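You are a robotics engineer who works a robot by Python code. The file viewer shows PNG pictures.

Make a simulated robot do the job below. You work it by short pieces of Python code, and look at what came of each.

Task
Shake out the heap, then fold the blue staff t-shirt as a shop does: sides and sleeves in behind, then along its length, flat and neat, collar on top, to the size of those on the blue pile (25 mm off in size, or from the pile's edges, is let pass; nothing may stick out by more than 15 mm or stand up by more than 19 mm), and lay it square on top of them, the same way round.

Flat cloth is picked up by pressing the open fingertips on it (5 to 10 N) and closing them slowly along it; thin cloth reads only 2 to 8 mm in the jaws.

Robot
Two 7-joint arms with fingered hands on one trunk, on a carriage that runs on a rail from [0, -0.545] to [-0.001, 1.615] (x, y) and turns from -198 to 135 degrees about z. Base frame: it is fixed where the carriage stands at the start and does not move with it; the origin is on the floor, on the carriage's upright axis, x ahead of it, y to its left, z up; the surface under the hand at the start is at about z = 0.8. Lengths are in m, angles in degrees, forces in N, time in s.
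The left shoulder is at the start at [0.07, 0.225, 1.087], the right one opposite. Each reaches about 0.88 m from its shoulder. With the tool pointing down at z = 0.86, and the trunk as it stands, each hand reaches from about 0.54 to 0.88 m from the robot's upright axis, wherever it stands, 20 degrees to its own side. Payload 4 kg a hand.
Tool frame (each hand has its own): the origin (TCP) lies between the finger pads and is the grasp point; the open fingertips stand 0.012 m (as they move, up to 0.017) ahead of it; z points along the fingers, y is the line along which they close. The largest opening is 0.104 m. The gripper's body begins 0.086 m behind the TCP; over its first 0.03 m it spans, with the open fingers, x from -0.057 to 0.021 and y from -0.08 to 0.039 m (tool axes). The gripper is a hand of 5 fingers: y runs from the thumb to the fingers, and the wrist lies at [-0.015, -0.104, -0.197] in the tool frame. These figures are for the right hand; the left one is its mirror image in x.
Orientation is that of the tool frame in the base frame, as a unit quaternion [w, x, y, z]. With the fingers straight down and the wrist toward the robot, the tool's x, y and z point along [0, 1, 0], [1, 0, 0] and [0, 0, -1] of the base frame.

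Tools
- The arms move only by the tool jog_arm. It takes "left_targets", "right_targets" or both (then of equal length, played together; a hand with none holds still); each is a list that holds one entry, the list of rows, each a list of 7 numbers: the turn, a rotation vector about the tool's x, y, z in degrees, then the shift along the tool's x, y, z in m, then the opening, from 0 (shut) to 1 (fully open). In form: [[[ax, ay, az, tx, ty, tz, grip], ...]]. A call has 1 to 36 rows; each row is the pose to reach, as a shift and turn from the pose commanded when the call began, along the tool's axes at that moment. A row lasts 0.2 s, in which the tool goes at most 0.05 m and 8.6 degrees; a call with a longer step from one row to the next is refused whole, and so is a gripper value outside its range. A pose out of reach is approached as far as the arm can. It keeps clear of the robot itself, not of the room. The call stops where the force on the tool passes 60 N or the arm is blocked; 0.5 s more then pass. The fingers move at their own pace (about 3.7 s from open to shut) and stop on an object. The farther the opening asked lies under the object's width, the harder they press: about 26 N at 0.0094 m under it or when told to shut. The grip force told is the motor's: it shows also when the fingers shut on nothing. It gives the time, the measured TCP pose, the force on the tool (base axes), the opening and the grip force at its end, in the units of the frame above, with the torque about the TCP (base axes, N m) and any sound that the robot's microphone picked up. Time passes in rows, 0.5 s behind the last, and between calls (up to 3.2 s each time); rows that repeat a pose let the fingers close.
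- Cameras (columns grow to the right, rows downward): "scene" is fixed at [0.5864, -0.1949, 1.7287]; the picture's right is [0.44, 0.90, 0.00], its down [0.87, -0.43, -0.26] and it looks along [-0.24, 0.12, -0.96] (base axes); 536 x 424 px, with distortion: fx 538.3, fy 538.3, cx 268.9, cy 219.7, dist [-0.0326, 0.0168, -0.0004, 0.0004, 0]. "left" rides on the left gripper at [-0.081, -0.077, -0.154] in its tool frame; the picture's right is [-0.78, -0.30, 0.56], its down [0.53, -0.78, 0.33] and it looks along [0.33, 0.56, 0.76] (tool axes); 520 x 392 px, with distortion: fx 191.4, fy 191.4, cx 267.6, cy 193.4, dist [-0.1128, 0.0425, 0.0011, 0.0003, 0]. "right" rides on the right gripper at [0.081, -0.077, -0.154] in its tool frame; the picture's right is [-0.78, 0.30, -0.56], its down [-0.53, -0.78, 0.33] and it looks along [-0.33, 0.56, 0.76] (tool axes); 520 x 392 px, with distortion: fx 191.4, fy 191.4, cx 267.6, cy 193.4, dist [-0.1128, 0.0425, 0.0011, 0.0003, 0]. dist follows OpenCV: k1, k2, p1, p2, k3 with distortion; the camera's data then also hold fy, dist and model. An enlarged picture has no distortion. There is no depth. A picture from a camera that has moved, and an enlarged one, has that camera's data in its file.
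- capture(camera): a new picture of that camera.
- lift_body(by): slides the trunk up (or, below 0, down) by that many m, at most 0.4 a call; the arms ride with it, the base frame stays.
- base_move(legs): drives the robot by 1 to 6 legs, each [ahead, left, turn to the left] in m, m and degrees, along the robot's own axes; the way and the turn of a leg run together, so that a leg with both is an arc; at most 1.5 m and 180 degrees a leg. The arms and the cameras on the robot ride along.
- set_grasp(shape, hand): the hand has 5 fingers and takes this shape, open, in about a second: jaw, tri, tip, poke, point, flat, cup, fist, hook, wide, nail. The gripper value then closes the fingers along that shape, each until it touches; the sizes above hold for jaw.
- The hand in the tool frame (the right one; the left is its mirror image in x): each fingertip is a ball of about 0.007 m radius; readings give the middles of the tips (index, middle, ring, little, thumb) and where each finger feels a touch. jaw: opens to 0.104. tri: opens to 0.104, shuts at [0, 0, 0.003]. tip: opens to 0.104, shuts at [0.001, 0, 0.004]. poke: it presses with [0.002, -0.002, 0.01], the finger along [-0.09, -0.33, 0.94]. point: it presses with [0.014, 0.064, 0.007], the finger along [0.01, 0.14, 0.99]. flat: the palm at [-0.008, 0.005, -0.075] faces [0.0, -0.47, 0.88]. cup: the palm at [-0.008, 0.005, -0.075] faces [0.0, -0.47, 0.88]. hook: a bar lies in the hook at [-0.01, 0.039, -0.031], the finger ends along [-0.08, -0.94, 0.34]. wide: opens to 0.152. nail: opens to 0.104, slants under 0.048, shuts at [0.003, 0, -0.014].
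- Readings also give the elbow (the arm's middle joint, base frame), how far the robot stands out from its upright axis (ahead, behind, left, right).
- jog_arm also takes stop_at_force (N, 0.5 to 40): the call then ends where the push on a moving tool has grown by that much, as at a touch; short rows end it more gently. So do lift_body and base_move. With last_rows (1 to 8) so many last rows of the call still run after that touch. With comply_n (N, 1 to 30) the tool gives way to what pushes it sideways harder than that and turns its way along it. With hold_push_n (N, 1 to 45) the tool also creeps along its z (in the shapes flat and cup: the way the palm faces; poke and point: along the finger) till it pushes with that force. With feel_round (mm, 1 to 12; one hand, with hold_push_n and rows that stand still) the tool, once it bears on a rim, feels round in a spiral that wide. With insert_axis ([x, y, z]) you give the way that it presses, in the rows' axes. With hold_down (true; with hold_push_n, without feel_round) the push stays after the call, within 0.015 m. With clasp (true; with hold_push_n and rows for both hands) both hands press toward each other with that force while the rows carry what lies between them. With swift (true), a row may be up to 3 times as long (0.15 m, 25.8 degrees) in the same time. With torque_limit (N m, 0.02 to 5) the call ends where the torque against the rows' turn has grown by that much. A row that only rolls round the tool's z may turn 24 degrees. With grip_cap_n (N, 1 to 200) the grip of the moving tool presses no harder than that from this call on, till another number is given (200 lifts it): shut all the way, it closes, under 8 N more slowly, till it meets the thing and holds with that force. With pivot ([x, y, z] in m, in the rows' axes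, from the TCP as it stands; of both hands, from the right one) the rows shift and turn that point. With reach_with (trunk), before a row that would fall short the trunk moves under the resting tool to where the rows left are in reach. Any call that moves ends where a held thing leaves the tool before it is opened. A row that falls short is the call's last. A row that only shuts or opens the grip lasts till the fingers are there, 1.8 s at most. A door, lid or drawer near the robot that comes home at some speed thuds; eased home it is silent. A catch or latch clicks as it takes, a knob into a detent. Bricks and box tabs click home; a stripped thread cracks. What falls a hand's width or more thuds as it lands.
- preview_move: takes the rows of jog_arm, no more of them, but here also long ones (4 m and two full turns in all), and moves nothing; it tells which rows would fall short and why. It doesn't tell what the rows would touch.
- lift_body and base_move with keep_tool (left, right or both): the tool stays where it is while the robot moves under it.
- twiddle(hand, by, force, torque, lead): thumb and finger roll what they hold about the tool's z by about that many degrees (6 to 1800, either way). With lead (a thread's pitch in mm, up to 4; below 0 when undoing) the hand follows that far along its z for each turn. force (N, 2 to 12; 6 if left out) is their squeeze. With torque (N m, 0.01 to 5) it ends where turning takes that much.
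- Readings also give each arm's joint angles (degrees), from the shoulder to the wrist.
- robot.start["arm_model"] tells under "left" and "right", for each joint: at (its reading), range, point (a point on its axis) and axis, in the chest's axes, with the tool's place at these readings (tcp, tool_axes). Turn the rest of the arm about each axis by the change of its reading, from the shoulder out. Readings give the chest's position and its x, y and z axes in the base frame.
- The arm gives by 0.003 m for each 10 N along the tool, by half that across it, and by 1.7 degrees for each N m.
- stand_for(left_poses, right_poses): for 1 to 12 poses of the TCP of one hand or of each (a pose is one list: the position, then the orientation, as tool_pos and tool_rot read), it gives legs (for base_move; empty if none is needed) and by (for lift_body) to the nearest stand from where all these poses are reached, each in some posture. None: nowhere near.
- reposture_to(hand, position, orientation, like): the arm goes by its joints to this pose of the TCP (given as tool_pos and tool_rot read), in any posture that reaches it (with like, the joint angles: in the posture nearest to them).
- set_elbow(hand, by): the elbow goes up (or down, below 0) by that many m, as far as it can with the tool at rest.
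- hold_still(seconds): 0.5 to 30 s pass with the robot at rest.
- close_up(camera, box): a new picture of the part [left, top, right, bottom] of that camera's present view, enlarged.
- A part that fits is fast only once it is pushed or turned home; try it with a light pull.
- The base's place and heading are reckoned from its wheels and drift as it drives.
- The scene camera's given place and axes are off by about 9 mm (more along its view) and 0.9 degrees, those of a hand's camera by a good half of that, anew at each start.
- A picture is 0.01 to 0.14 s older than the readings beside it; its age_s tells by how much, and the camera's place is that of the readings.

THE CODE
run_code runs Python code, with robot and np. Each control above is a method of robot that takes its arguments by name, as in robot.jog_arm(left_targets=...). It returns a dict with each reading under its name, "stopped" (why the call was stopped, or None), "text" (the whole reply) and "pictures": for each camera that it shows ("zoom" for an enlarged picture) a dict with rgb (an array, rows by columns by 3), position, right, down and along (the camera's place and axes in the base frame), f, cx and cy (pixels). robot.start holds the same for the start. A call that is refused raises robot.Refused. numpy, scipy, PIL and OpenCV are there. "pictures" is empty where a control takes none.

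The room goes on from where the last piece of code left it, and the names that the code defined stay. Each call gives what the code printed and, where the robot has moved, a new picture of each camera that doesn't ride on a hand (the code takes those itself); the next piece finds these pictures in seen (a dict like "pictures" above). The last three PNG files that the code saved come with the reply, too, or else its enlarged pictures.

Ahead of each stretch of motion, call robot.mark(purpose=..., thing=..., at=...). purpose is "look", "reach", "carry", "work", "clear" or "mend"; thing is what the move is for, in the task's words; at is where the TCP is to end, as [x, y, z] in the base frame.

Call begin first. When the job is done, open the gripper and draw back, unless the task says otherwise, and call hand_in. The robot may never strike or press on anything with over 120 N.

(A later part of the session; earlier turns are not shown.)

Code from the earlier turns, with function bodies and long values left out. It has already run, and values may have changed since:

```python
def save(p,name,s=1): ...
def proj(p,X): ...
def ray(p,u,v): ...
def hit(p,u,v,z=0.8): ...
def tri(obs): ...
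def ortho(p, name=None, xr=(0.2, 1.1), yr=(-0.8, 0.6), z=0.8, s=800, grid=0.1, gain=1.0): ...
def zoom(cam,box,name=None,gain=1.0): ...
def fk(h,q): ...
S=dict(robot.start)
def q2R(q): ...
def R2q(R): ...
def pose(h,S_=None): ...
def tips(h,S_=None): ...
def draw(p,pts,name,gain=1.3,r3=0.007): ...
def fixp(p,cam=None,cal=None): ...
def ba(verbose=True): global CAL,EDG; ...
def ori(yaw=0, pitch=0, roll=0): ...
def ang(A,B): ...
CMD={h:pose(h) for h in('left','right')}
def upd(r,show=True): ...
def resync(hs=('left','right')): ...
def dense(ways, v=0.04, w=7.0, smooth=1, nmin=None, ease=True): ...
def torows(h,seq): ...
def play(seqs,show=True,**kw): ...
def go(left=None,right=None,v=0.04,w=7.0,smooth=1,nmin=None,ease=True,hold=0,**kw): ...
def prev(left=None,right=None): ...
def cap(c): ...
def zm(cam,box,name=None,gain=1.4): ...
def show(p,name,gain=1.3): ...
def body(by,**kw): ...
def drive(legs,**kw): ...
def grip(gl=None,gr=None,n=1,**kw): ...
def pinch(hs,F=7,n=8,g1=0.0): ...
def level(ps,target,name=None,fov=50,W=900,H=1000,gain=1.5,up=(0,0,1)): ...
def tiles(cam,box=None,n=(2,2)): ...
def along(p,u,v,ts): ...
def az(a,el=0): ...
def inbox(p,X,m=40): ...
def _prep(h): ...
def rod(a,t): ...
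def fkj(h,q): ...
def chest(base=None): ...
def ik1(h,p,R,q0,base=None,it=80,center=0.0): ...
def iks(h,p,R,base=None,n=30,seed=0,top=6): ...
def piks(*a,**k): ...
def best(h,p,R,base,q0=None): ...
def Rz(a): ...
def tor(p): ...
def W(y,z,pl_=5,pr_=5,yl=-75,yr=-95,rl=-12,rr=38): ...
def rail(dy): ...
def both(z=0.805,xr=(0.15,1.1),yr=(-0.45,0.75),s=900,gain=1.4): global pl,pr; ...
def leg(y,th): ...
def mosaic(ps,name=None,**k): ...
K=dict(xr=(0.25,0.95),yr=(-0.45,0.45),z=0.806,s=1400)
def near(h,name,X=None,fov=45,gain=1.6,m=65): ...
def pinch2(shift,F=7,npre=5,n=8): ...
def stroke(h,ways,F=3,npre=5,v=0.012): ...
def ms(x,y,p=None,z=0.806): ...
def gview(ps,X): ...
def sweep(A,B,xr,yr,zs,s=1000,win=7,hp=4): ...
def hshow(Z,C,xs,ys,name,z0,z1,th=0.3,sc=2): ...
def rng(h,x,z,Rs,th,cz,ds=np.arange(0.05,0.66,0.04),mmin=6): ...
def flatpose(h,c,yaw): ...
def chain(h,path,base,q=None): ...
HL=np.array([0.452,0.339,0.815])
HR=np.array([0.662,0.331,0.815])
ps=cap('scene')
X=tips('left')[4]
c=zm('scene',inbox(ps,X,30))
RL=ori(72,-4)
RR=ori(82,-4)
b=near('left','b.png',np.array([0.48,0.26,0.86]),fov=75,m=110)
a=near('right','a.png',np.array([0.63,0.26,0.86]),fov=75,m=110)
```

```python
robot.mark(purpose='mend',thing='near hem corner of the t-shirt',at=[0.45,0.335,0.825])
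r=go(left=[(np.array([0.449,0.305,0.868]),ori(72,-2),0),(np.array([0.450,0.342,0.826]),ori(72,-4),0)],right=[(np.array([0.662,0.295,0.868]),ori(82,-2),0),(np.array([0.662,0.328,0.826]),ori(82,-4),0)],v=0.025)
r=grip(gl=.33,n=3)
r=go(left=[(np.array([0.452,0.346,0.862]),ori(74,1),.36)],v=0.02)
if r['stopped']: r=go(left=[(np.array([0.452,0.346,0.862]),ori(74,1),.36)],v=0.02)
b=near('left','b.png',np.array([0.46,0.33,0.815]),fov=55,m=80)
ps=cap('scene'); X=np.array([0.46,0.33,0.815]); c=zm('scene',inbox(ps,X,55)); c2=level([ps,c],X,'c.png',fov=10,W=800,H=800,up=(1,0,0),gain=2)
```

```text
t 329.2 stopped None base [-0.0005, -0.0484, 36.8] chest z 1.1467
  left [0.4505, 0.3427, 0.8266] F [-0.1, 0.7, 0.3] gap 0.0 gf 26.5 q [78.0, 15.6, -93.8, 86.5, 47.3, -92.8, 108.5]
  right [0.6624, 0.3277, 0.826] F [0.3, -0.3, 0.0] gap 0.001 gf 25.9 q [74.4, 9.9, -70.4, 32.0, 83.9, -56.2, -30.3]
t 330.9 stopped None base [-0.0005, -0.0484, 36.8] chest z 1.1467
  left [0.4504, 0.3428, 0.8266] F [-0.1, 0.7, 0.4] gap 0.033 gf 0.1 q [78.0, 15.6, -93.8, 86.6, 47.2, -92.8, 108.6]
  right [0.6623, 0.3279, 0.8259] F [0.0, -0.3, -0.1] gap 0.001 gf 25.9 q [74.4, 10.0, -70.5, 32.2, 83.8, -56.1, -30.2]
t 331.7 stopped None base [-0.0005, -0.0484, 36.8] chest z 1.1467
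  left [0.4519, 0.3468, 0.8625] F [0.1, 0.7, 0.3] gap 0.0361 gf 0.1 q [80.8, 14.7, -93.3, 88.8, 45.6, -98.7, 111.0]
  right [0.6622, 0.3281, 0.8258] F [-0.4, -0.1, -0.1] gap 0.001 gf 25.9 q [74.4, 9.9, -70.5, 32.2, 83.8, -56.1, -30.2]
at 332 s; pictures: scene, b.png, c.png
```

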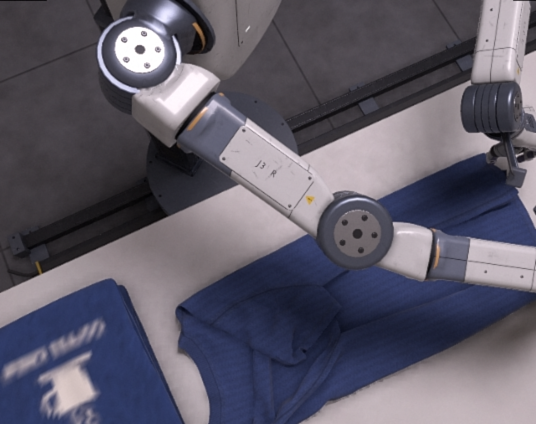

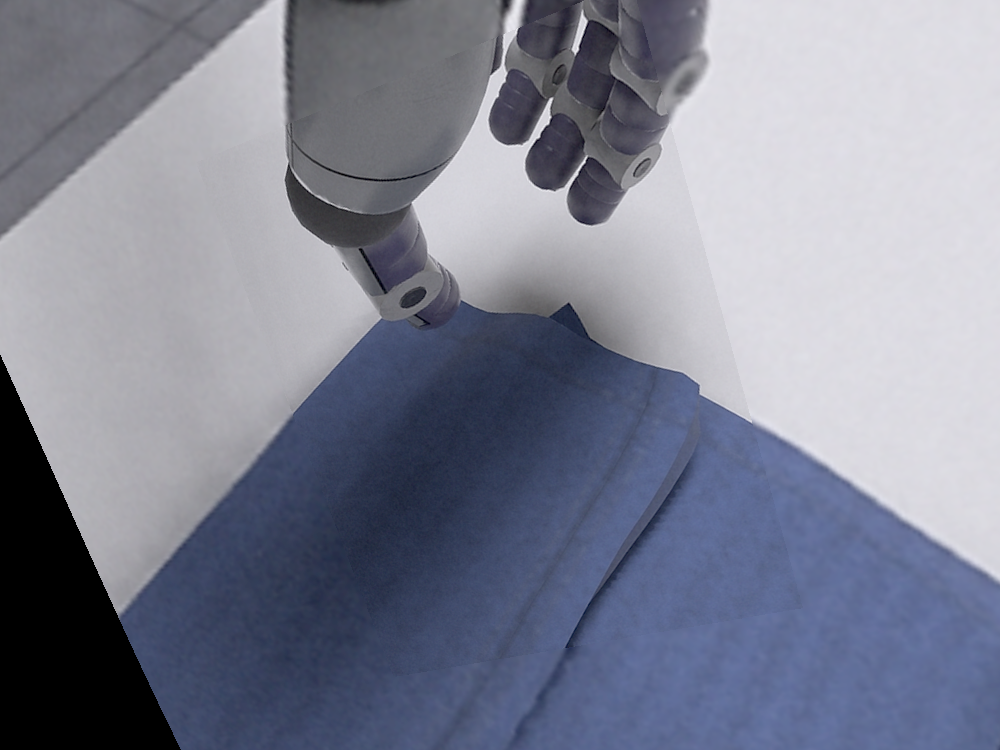

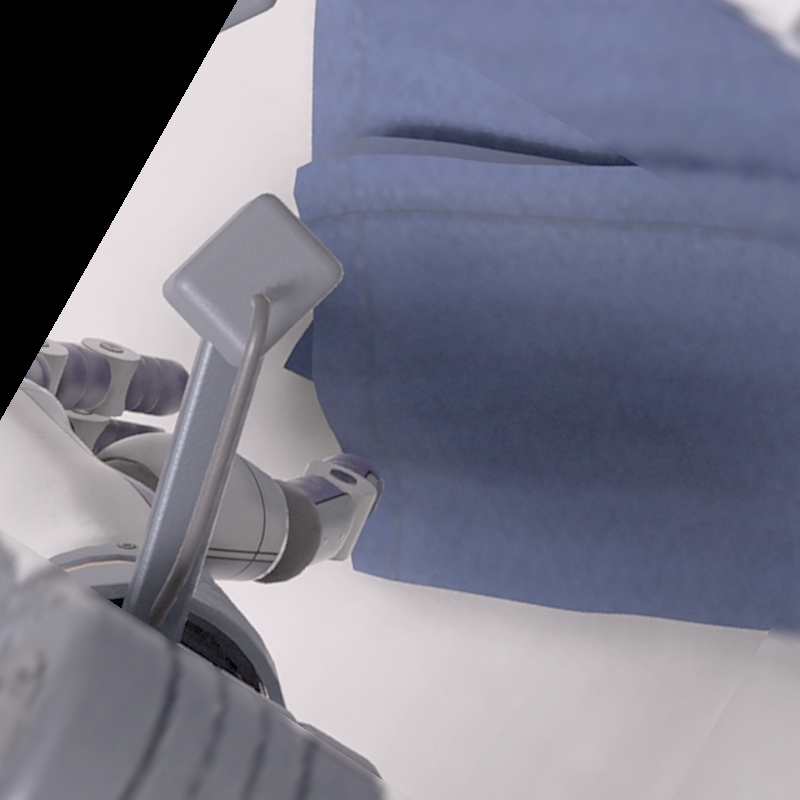

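```python
print(tri([(b,569,303),(c2,285,368)]),tri([(b,697,385),(c2,298,168)]))
for u,v,z in [(353,568,0.81),(340,455,0.812),(315,385,0.82),(313,100,0.805),(600,612,0.81)]: print(hit(c2,u,v,z))
for u,v,z in [(462,302,0.81),(490,313,0.812),(545,317,0.82),(380,320,0.81)]: print('b',hit(b,u,v,z))
print(tips('left').round(4),S['left_fingertips'])
```

```text
(array([0.46583506, 0.3619434 , 0.81642979]), [np.float64(0.0008598009443077955), np.float64(0.0008598009443079247)]) (array([0.51296368, 0.36812455, 0.79843484]), [np.float64(0.00012878318059618356), np.float64(0.0001287831805962258)])
[0.41784622 0.34588593 0.81      ]
[0.44535487 0.34829394 0.812     ]
[0.46292632 0.35047129 0.82      ]
[0.5299101  0.35979236 0.805     ]
[0.41252739 0.27901745 0.81      ]
b [0.43378967 0.34809409 0.81      ]
b [0.44457565 0.34847959 0.812     ]
b [0.46251667 0.35244756 0.82      ]
b [0.41480908 0.32809216 0.81      ]
[[0.4651 0.3702 0.8597]
 [0.4489 0.3745 0.8585]
 [0.4326 0.3803 0.8619]
 [0.4188 0.3855 0.8752]
 [0.4441 0.3205 0.8593]] [[-0.0063, 0.0261, 0.0034], [0.0105, 0.0257, 0.0046], [0.0277, 0.0269, 0.0012], [0.0424, 0.0285, -0.0121], [0.0003, -0.0275, 0.0026]]
at 332 s; pictures: none, as the robot has not moved
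```

```python
RL=ori(76,2)
r=go(left=[(np.array([0.452,0.346,0.821]),RL,.36)],v=0.02,ease=False)
r=pinch2({'left':list(-0.012*RL[:,1]*[1,1,0])},F=8,npre=4,n=9)
b=near('left','b.png',None,fov=45,m=70)
```

```text
t 332.7 stopped None base [-0.0005, -0.0484, 36.8] chest z 1.1453
  left [0.4526, 0.3463, 0.8214] F [0.3, 0.7, 0.2] gap 0.0361 gf 0.0 q [78.2, 13.0, -96.8, 85.8, 43.4, -96.4, 114.9]
  right [0.6625, 0.3279, 0.8256] F [0.2, 0.0, -0.2] gap 0.001 gf 26.1 q [74.5, 10.1, -70.5, 32.4, 83.7, -56.3, -30.0]
t 336.5 stopped None base [-0.0005, -0.0484, 36.8] chest z 1.1454
  left [0.4508, 0.3355, 0.8115] F [0.8, 1.5, 9.3] gap 0.0047 gf 26.0 q [76.7, 12.1, -97.1, 86.0, 41.7, -96.9, 116.5]
  right [0.6618, 0.3275, 0.8265] F [0.2, 0.3, -0.1] gap 0.001 gf 25.7 q [74.5, 10.0, -70.5, 32.4, 83.8, -56.2, -30.0]
left [[-0.0054, 0.0143, 0.0034], [0.0104, 0.0067, 0.0035], [0.0273, 0.0048, 0.0008], [0.042, 0.0071, -0.0119], [-0.0022, 0.0019, -0.0005]]
at 336 s; pictures: scene, b.png
```

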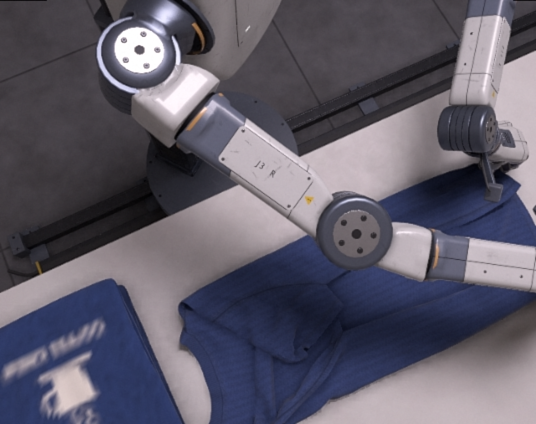

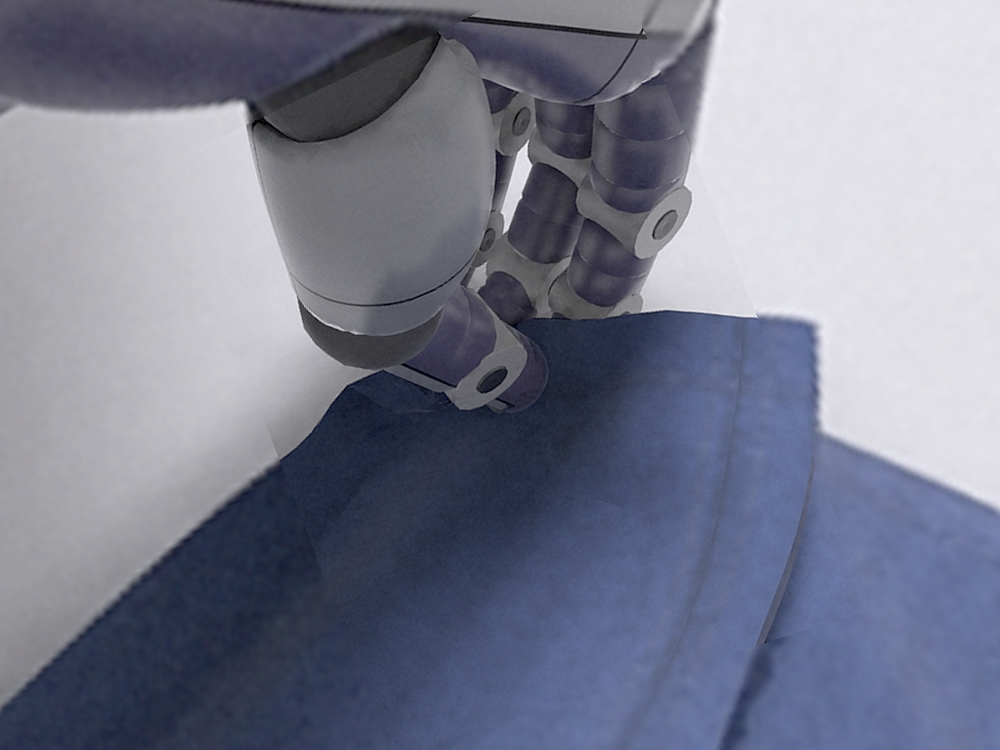

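```python
CMD['left']=(CMD['left'][0]-np.array([0,0,0.005]),CMD['left'][1])
robot.mark(purpose='work',thing='hem of the t-shirt (length fold)',at=[0.66,0.26,0.905])
r=go(left=[(np.array([0.450,0.331,0.835]),RL,0),(np.array([0.449,0.268,0.905]),ori(75,0),0)],right=[(np.array([0.662,0.323,0.838]),ori(82,-3),0),(np.array([0.662,0.262,0.905]),ori(82,0),0)],v=0.025)
resync()
b=near('left','b.png',np.array([0.48,0.26,0.86]),fov=75,m=110)
a=near('right','a.png',np.array([0.60,0.26,0.86]),fov=80,m=110)
```

```text
t 338.6 stopped None base [-0.0005, -0.0483, 36.8] chest z 1.144
  left [0.4489, 0.2686, 0.905] F [-0.1, 0.8, 0.2] gap 0.0 gf 25.7 q [87.8, 7.1, -94.1, 91.3, 56.9, -105.0, 119.2]
  right [0.6624, 0.2622, 0.9048] F [0.0, 0.0, -0.5] gap 0.001 gf 25.9 q [76.7, 29.8, -71.5, 62.8, 84.3, -59.6, -17.3]
at 339 s; pictures: scene, b.png, a.png
```

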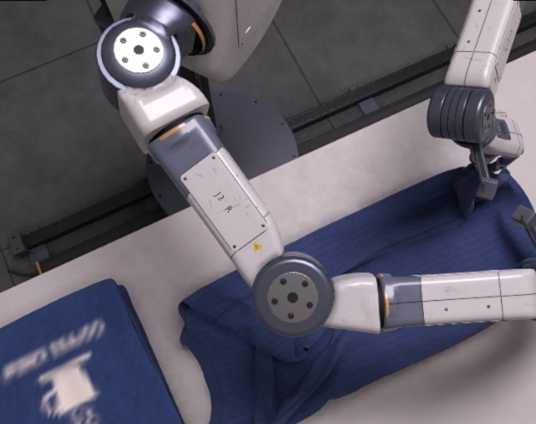

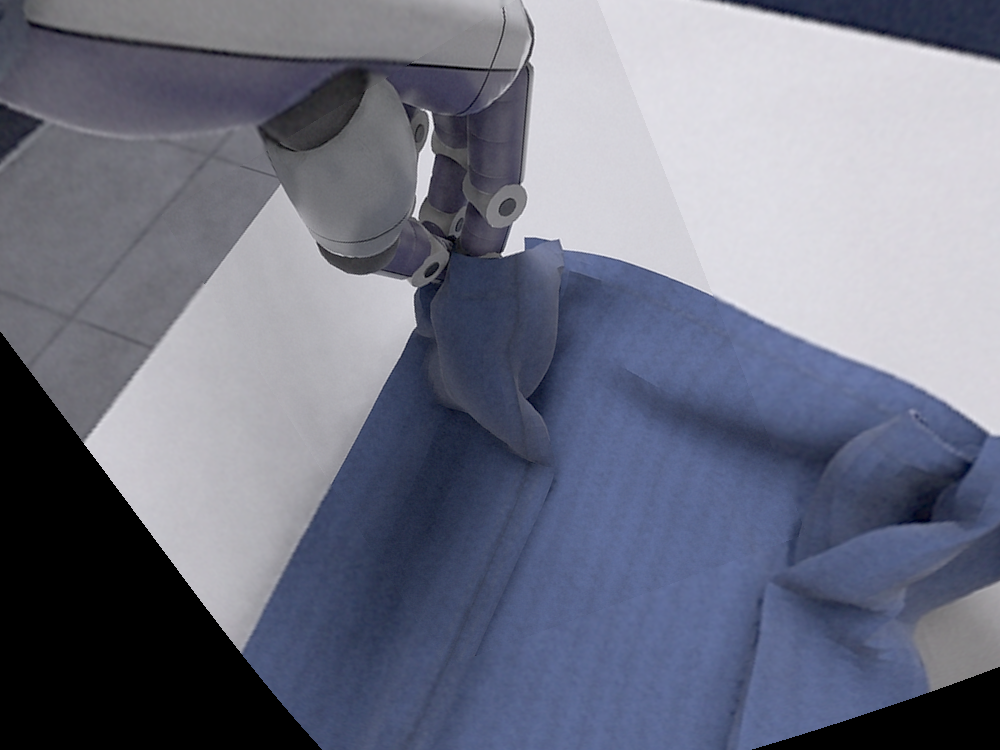

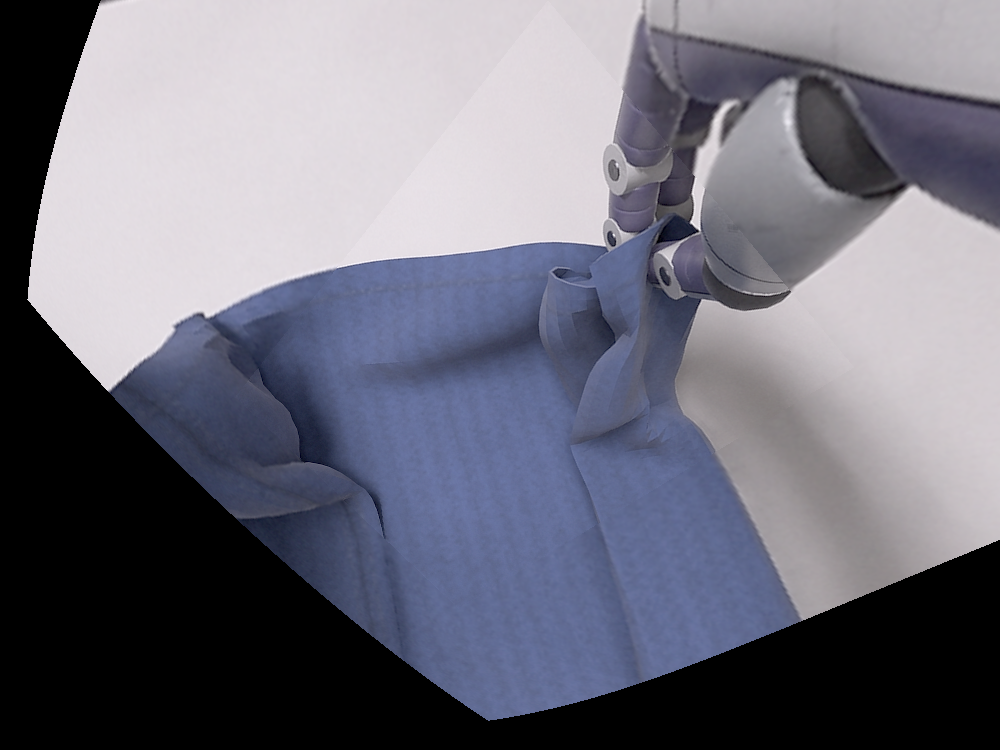

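```python
def edge3(pa,pts,pb,curve):
    cur=np.array(curve,float); t=np.linspace(0,len(cur)-1,400); cc=np.stack([np.interp(t,np.arange(len(cur)),cur[:,k]) for k in (0,1)],1)
    for u,v in pts:
        zs=np.arange(0.795,0.93,0.001); X=np.array([hit(pa,u,v,z) for z in zs]); uv=proj(pb,X)
        d=np.linalg.norm(uv[:,None]-cc[None],axis=2).min(1); k=np.nanargmin(d); print((u,v),X[k].round(4),round(d[k],1))
edge3(b,[(570,252),(640,266),(720,298),(820,345),(900,378),(970,420)],a,[(215,318),(270,288),(340,268),(420,257),(500,247),(550,242),(600,247)])
print(tri([(b,527,238),(a,175,325)]), tri([(b,915,410),(a,552,270)]), tri([(b,553,465),(a,355,490)]), tri([(b,778,580),(a,572,443)]))
ps=cap('scene'); X=np.array([0.52,0.29,0.85]); c=zm('scene',inbox(ps,X,85)); c2=level([ps,c],X,'c.png',fov=16,W=1000,H=1000,up=(1,0,0),gain=2)
a2=near('right','a.png',np.array([0.655,0.27,0.88]),fov=35,m=50,gain=2)
b2=near('left','b.png',np.array([0.455,0.27,0.88]),fov=40,m=55,gain=2.2)
```

```text
(570, 252) [0.4905 0.3235 0.876 ] 2.5
(640, 266) [0.5233 0.3339 0.868 ] 0.2
(720, 298) [0.5634 0.3328 0.864 ] 0.2
(820, 345) [0.6083 0.321  0.868 ] 0.2
(900, 378) [0.6306 0.3044 0.885 ] 0.1
(970, 420) [0.651  0.2915 0.891 ] 0.1
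(array([0.46609061, 0.33429531, 0.86280703]), [np.float64(0.00020747410069381188), np.float64(0.00020747410069371872)]) (array([0.63205126, 0.28698369, 0.89135851]), [np.float64(0.0011101226301834346), np.float64(0.0011101226301834122)]) (array([0.51566602, 0.23922658, 0.82438759]), [np.float64(4.328143263138227e-06), np.float64(4.328143263104859e-06)]) (array([0.62543186, 0.22467262, 0.8253248 ]), [np.float64(0.0011309064147736905), np.float64(0.001130906414773485)])
at 339 s; pictures: c.png, a.png, b.png
```

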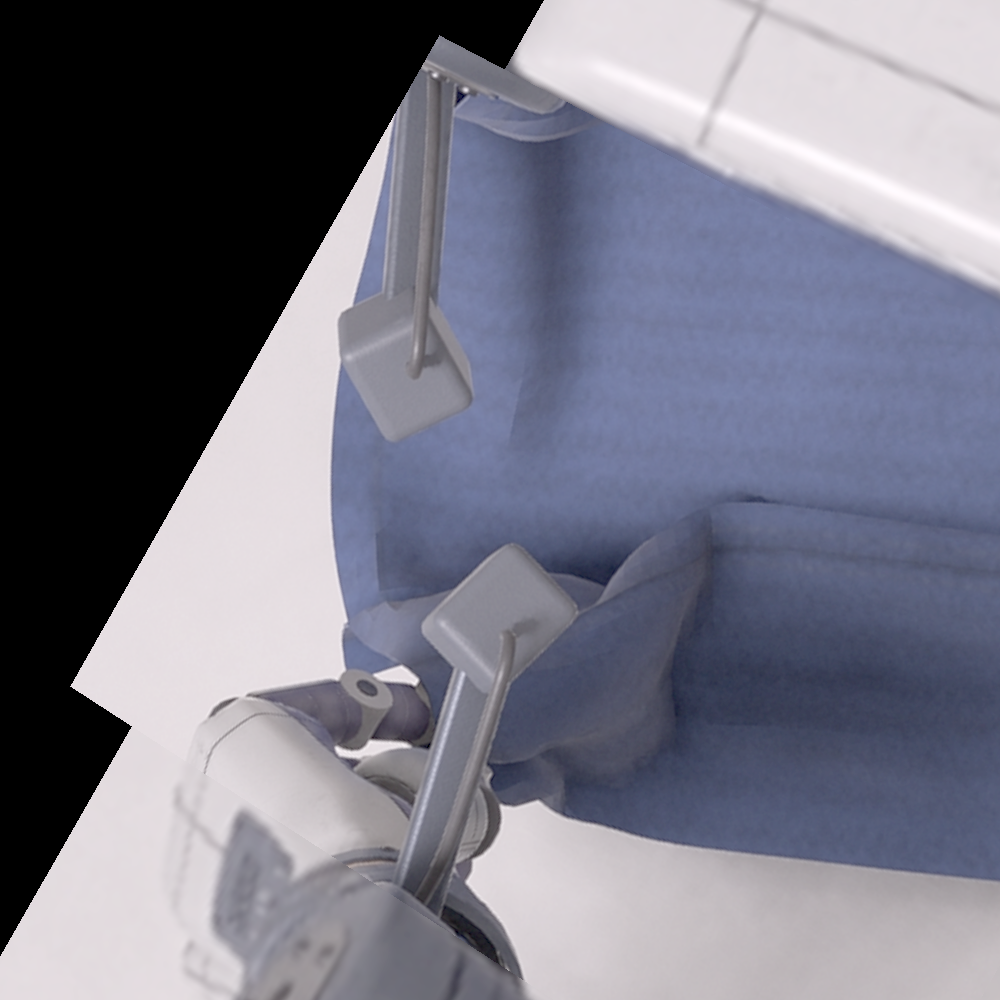

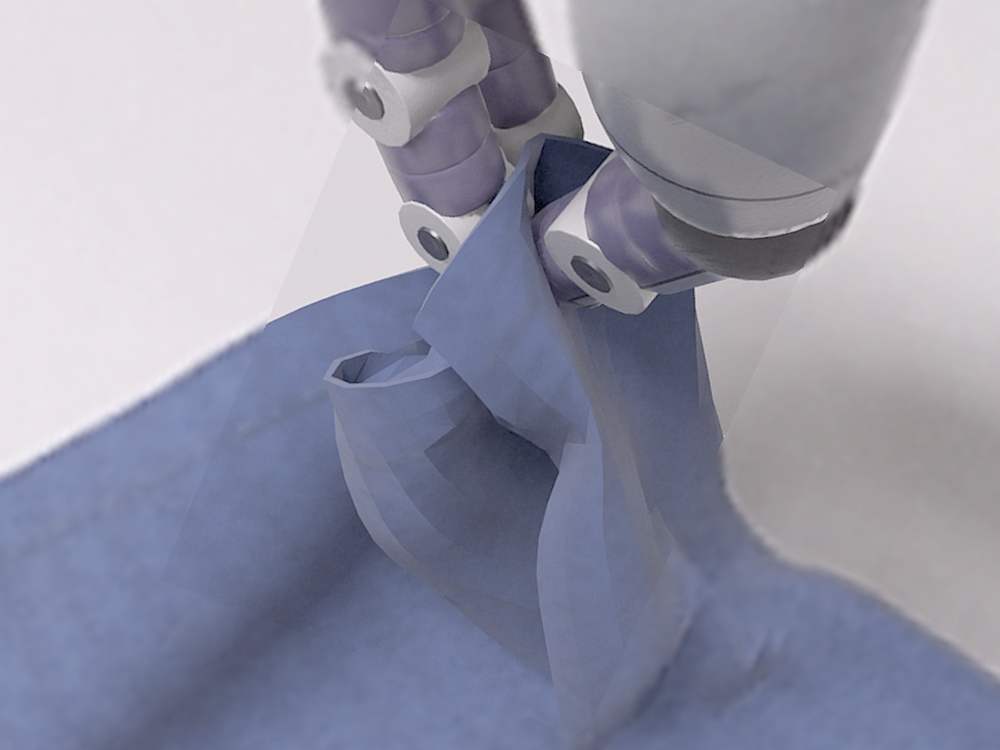

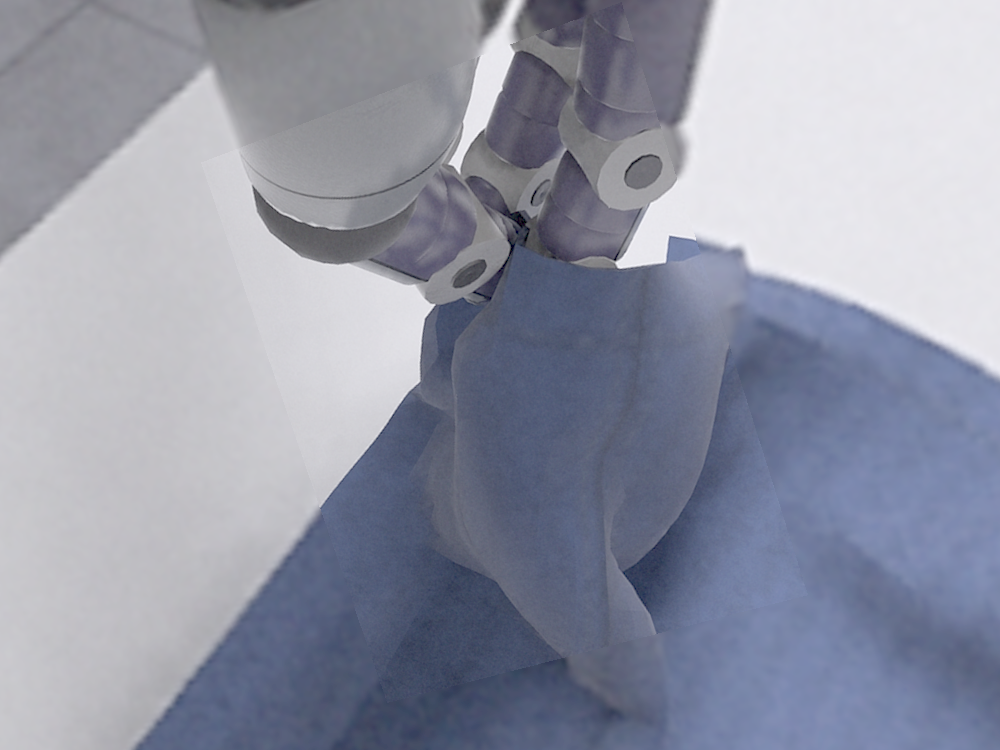

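```python
A=tiles('scene',[150,180,536,424],(4,3))
mosaic(A,'m.png',**K)
prev(left=[(np.array([0.449,0.13,1.02]),ori(75,0),0)],right=[(np.array([0.662,0.124,1.02]),ori(82,0),0)])
```

```text
every row is in reach
left fingertips at the last pose, as now bent (base frame): [[0.462, 0.13, 1.017], [0.44, 0.142, 1.015], [0.423, 0.137, 1.019], [0.408, 0.144, 1.032], [0.45, 0.136, 1.023]]
right fingertips at the last pose, as now bent (base frame): [[0.655, 0.13, 1.016], [0.673, 0.133, 1.014], [0.689, 0.121, 1.018], [0.704, 0.121, 1.031], [0.665, 0.127, 1.021]]
at 339 s; pictures: scene, m.png
```

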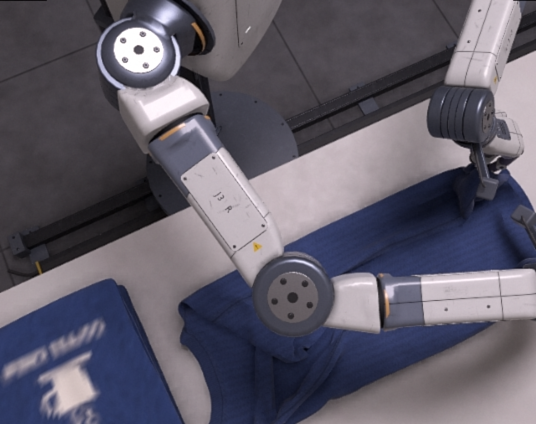

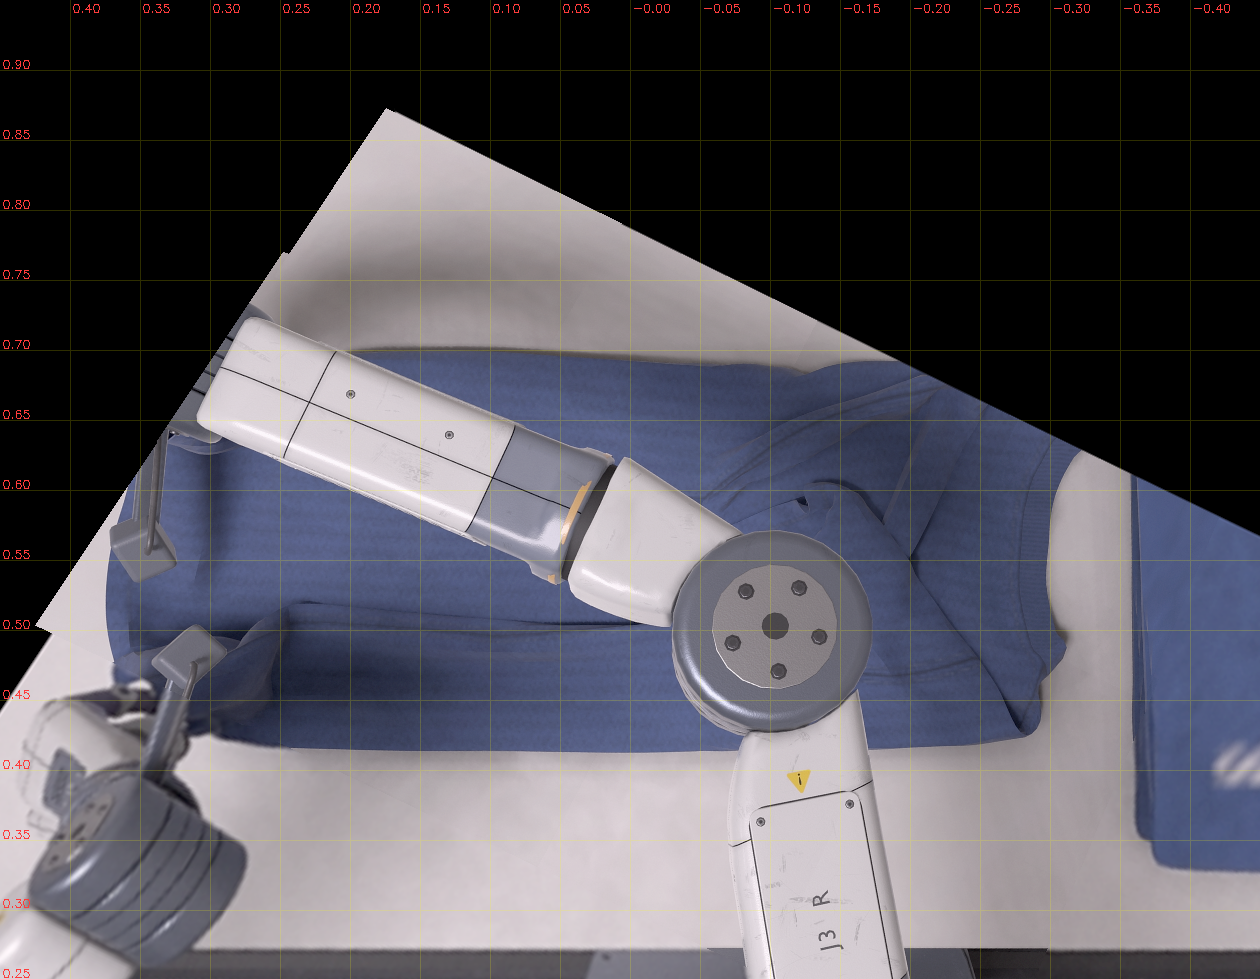

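```python
def railk(dy,**kw):
    th=np.radians(S['robot x, y, heading'][2]); return drive([[float(dy*np.sin(th)),float(dy*np.cos(th)),0]],**kw)
robot.mark(purpose='work',thing='hem of the t-shirt (length fold)',at=[0.662,0.127,1.02])
r=go(left=[(np.array([0.447,0.13,1.02]),ori(75,0),0)],right=[(np.array([0.664,0.126,1.02]),ori(82,0),0)],v=0.03)
b=near('left','b.png',np.array([0.52,0.13,0.92]),fov=85,m=120)
a=near('right','a.png',np.array([0.59,0.13,0.92]),fov=85,m=120)
```

```text
t 341.2 stopped None base [-0.0005, -0.0484, 36.8] chest z 1.1464
  left [0.447, 0.1297, 1.0198] F [0.0, 0.8, 0.1] gap 0.0 gf 26.1 q [107.1, -11.2, -93.7, 85.9, 79.8, -109.9, 130.1]
  right [0.6632, 0.126, 1.0196] F [-0.4, 0.6, 0.2] gap 0.001 gf 25.9 q [81.9, 51.3, -65.3, 83.4, 92.0, -71.5, -15.1]
at 343 s; pictures: scene, b.png, a.png
```

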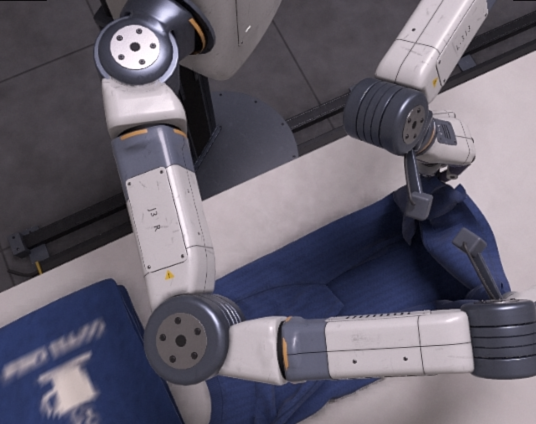

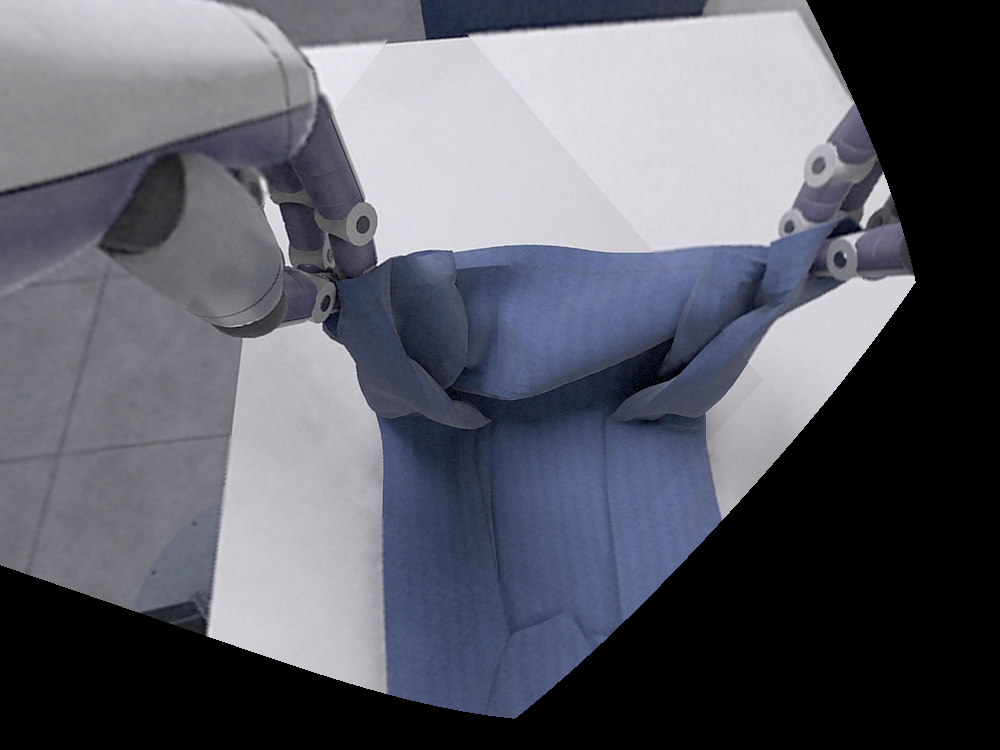

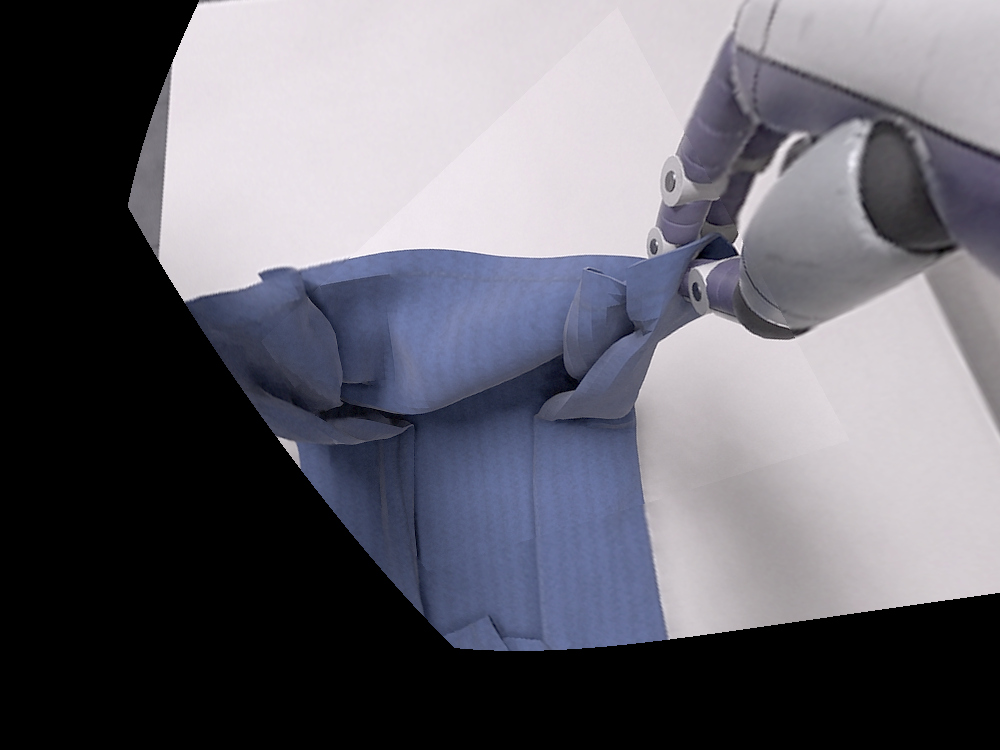

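```python
edge3(b,[(480,248),(530,245),(600,250),(680,251),(740,246)],a,[(300,270),(350,258),(400,250),(450,251),(500,256),(560,256),(640,257)])
print('bulge'); edge3(b,[(470,393),(515,400),(570,383),(630,357)],a,[(350,403),(415,414),(460,402),(510,379),(560,356)])
print(tri([(b,490,423),(a,413,425)]), tri([(b,612,419),(a,538,416)]))
ps=cap('scene'); X=np.array([0.52,0.17,0.93]); c=zm('scene',inbox(ps,X,105)); c2=level([ps,c],X,'c.png',fov=20,W=1000,H=1000,up=(1,0,0),gain=2)
```

```text
(480, 248) [0.5167 0.2258 0.929 ] 6.3
(530, 245) [0.5529 0.2242 0.929 ] 6.9
(600, 250) [0.6025 0.214  0.929 ] 9.0
(680, 251) [0.6596 0.2064 0.929 ] 11.1
(740, 246) [0.704  0.2056 0.929 ] 23.4
bulge
(470, 393) [0.4979 0.1305 0.888 ] 0.1
(515, 400) [0.5293 0.1187 0.897 ] 0.2
(570, 383) [0.563  0.1161 0.929 ] 2.2
(630, 357) [0.6049 0.1292 0.929 ] 3.3
(array([0.51047443, 0.12839225, 0.79973029]), [np.float64(0.00015795482064432542), np.float64(0.00015795482064434214)]) (array([0.62244137, 0.11787231, 0.80606307]), [np.float64(0.000261703064242174), np.float64(0.00026170306424214867)])
at 346 s; pictures: c.png
```

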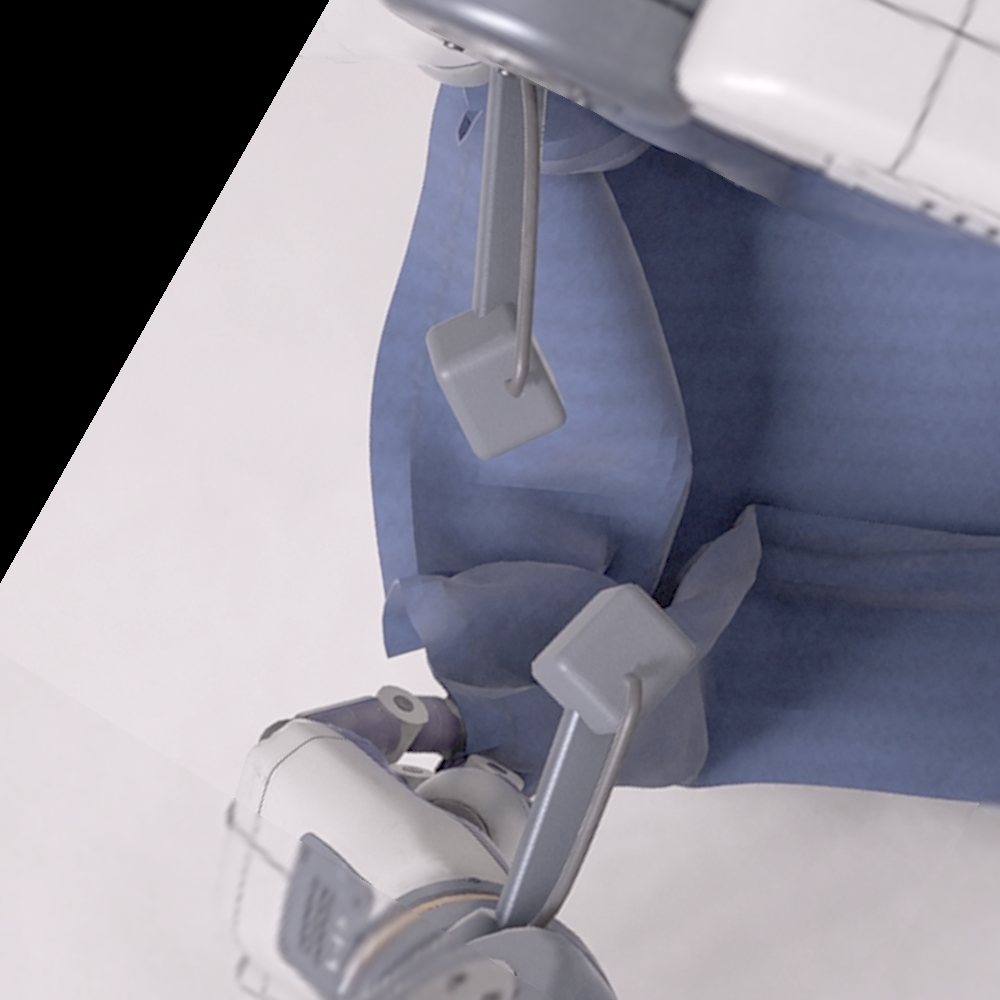

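```python
r=railk(-0.225,keep_tool='both')
wl=[(np.array([0.445,0.04,1.10]),ori(75,0),0),(np.array([0.445,0.01,1.10]),ori(75,2),0),(np.array([0.446,-0.07,1.035]),ori(75,6),0)]
wr=[(np.array([0.666,0.036,1.10]),ori(82,0),0),(np.array([0.666,0.006,1.10]),ori(82,2),0),(np.array([0.665,-0.074,1.035]),ori(82,6),0)]
prev(left=wl,right=wr)
```

```text
t 354.0 stopped None base [0.0023, -0.2738, 36.9] chest z 1.1452
  left [0.4469, 0.1286, 1.0197] F [0.1, 0.7, 0.1] gap 0.0 gf 26.0 q [106.8, 15.7, -99.8, 89.6, 71.2, -98.1, 108.7]
  right [0.6633, 0.1239, 1.0194] F [-0.3, 0.3, -0.2] gap 0.001 gf 26.3 q [90.0, 10.3, -67.8, 35.0, 85.8, -67.9, -23.5]
every row is in reach
left fingertips at the last pose, as now bent (base frame): [[0.458, -0.07, 1.033], [0.436, -0.057, 1.031], [0.419, -0.063, 1.034], [0.404, -0.057, 1.048], [0.446, -0.063, 1.039]]
right fingertips at the last pose, as now bent (base frame): [[0.659, -0.067, 1.033], [0.676, -0.064, 1.031], [0.692, -0.076, 1.034], [0.707, -0.078, 1.047], [0.668, -0.071, 1.038]]
at 354 s; pictures: scene
```

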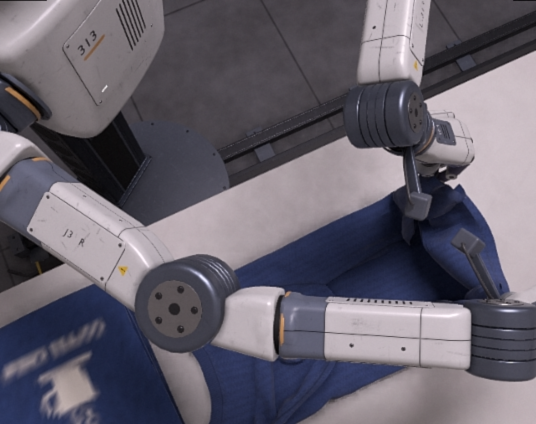

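```python
robot.mark(purpose='work',thing='hem of the t-shirt (length fold)',at=[0.665,-0.074,1.035])
r=go(left=wl,right=wr,v=0.03)
b=near('left','b.png',np.array([0.52,-0.06,0.92]),fov=85,m=120)
a=near('right','a.png',np.array([0.59,-0.06,0.92]),fov=85,m=120)
```

```text
t 357.0 stopped None base [0.0023, -0.2739, 36.9] chest z 1.1452
  left [0.4451, -0.0703, 1.0348] F [0.3, 0.6, 0.3] gap 0.0 gf 25.5 q [113.4, -9.9, -98.7, 88.3, 81.8, -108.0, 130.2]
  right [0.6642, -0.0744, 1.035] F [-0.2, -0.3, -0.2] gap 0.001 gf 26.3 q [79.6, 49.0, -60.3, 82.6, 90.8, -69.0, -15.3]
at 357 s; pictures: scene, b.png, a.png
```

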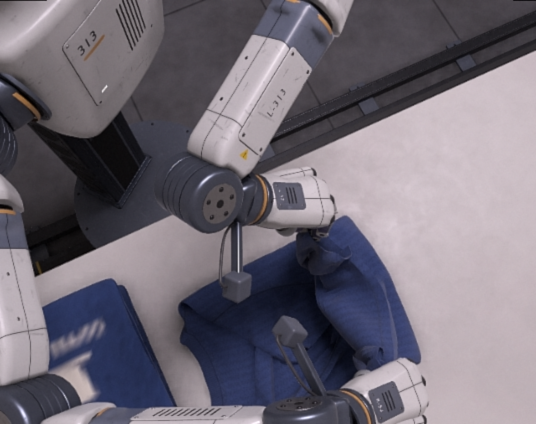

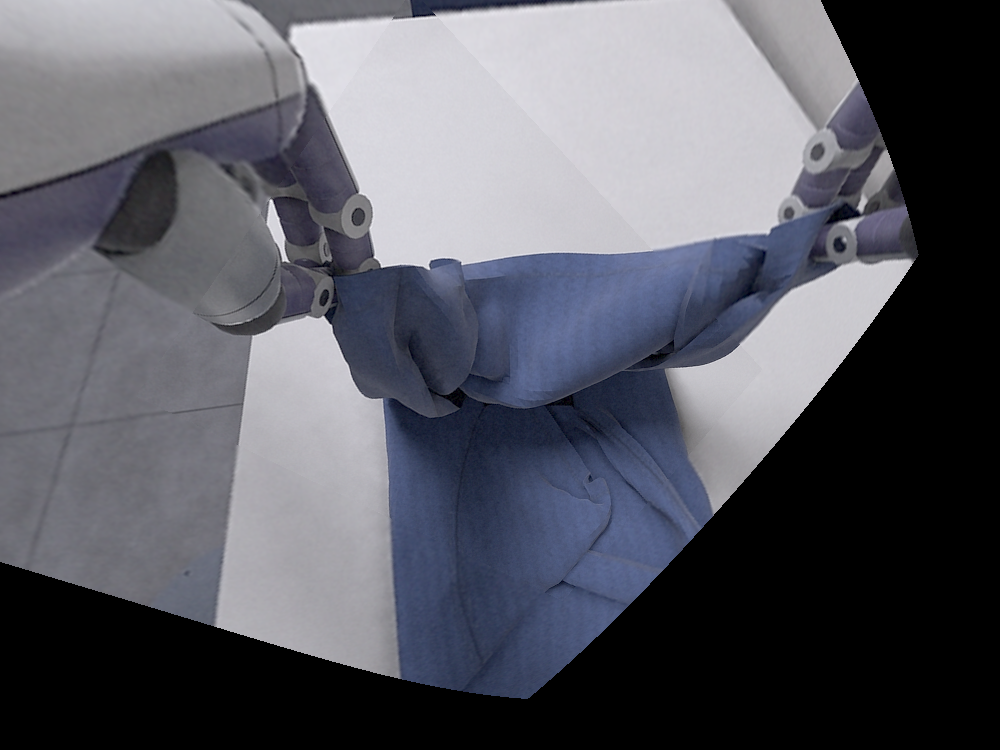

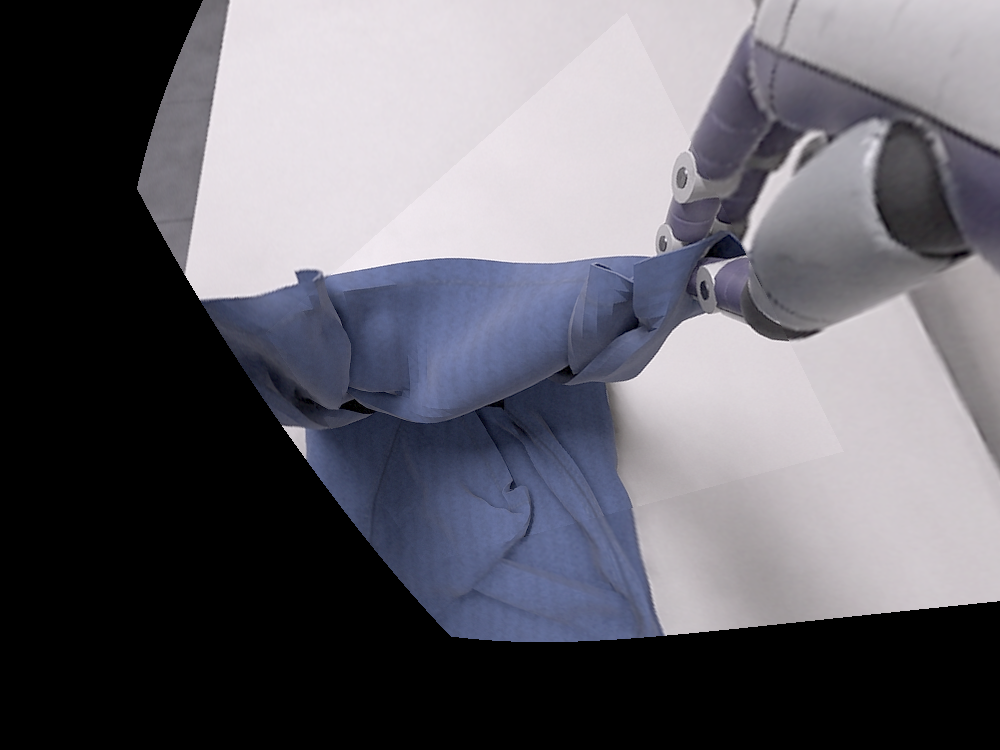

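```python
A=tiles('scene',[150,180,536,424],(4,3))
mosaic(A,'m.png',xr=(0.3,0.8),yr=(-0.45,0.25),z=0.818,s=1600)
```

```text
at 357 s; pictures: m.png
```

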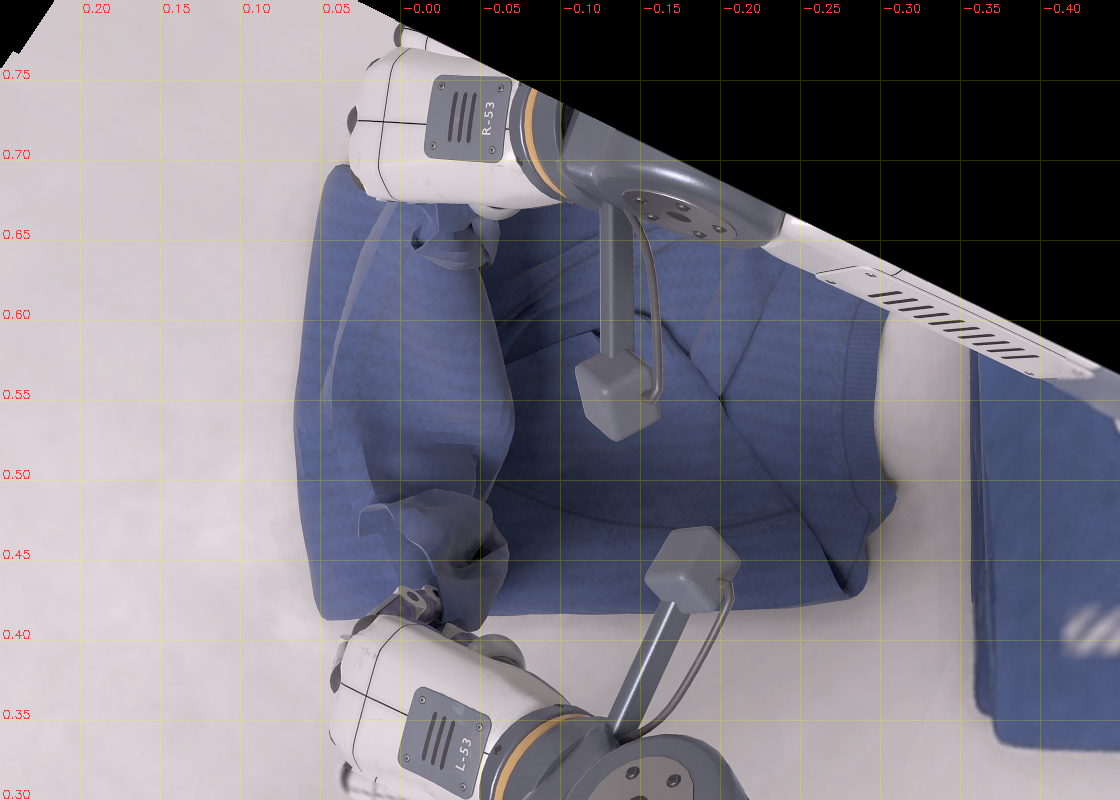

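```python
r=railk(-0.205,keep_tool='both')
wl=[(np.array([0.446,-0.15,0.975]),ori(75,10),0),(np.array([0.448,-0.215,0.905]),ori(75,14),0),(np.array([0.450,-0.235,0.875]),ori(75,16),0)]
wr=[(np.array([0.665,-0.154,0.975]),ori(82,10),0),(np.array([0.665,-0.219,0.905]),ori(82,14),0),(np.array([0.665,-0.239,0.875]),ori(82,16),0)]
prev(left=wl+[(np.array([0.452,-0.255,0.84]),ori(75,18),0)],right=wr+[(np.array([0.665,-0.258,0.84]),ori(82,18),0)])
```

```text
t 362.2 stopped None base [-0.0012, -0.4797, 36.8] chest z 1.146
  left [0.4461, -0.0704, 1.0348] F [0.1, 0.7, 0.0] gap 0.0 gf 25.9 q [112.6, 14.4, -106.1, 91.8, 71.9, -96.0, 111.9]
  right [0.6654, -0.0753, 1.0353] F [-0.1, 0.5, -0.2] gap 0.001 gf 25.4 q [88.4, 13.0, -64.2, 40.4, 84.8, -64.5, -22.6]
every row is in reach
left fingertips at the last pose, as now bent (base frame): [[0.464, -0.254, 0.838], [0.443, -0.241, 0.838], [0.426, -0.247, 0.839], [0.41, -0.244, 0.853], [0.452, -0.248, 0.845]]
right fingertips at the last pose, as now bent (base frame): [[0.659, -0.251, 0.839], [0.677, -0.248, 0.839], [0.692, -0.26, 0.84], [0.707, -0.264, 0.853], [0.668, -0.255, 0.843]]
at 362 s; pictures: scene
```

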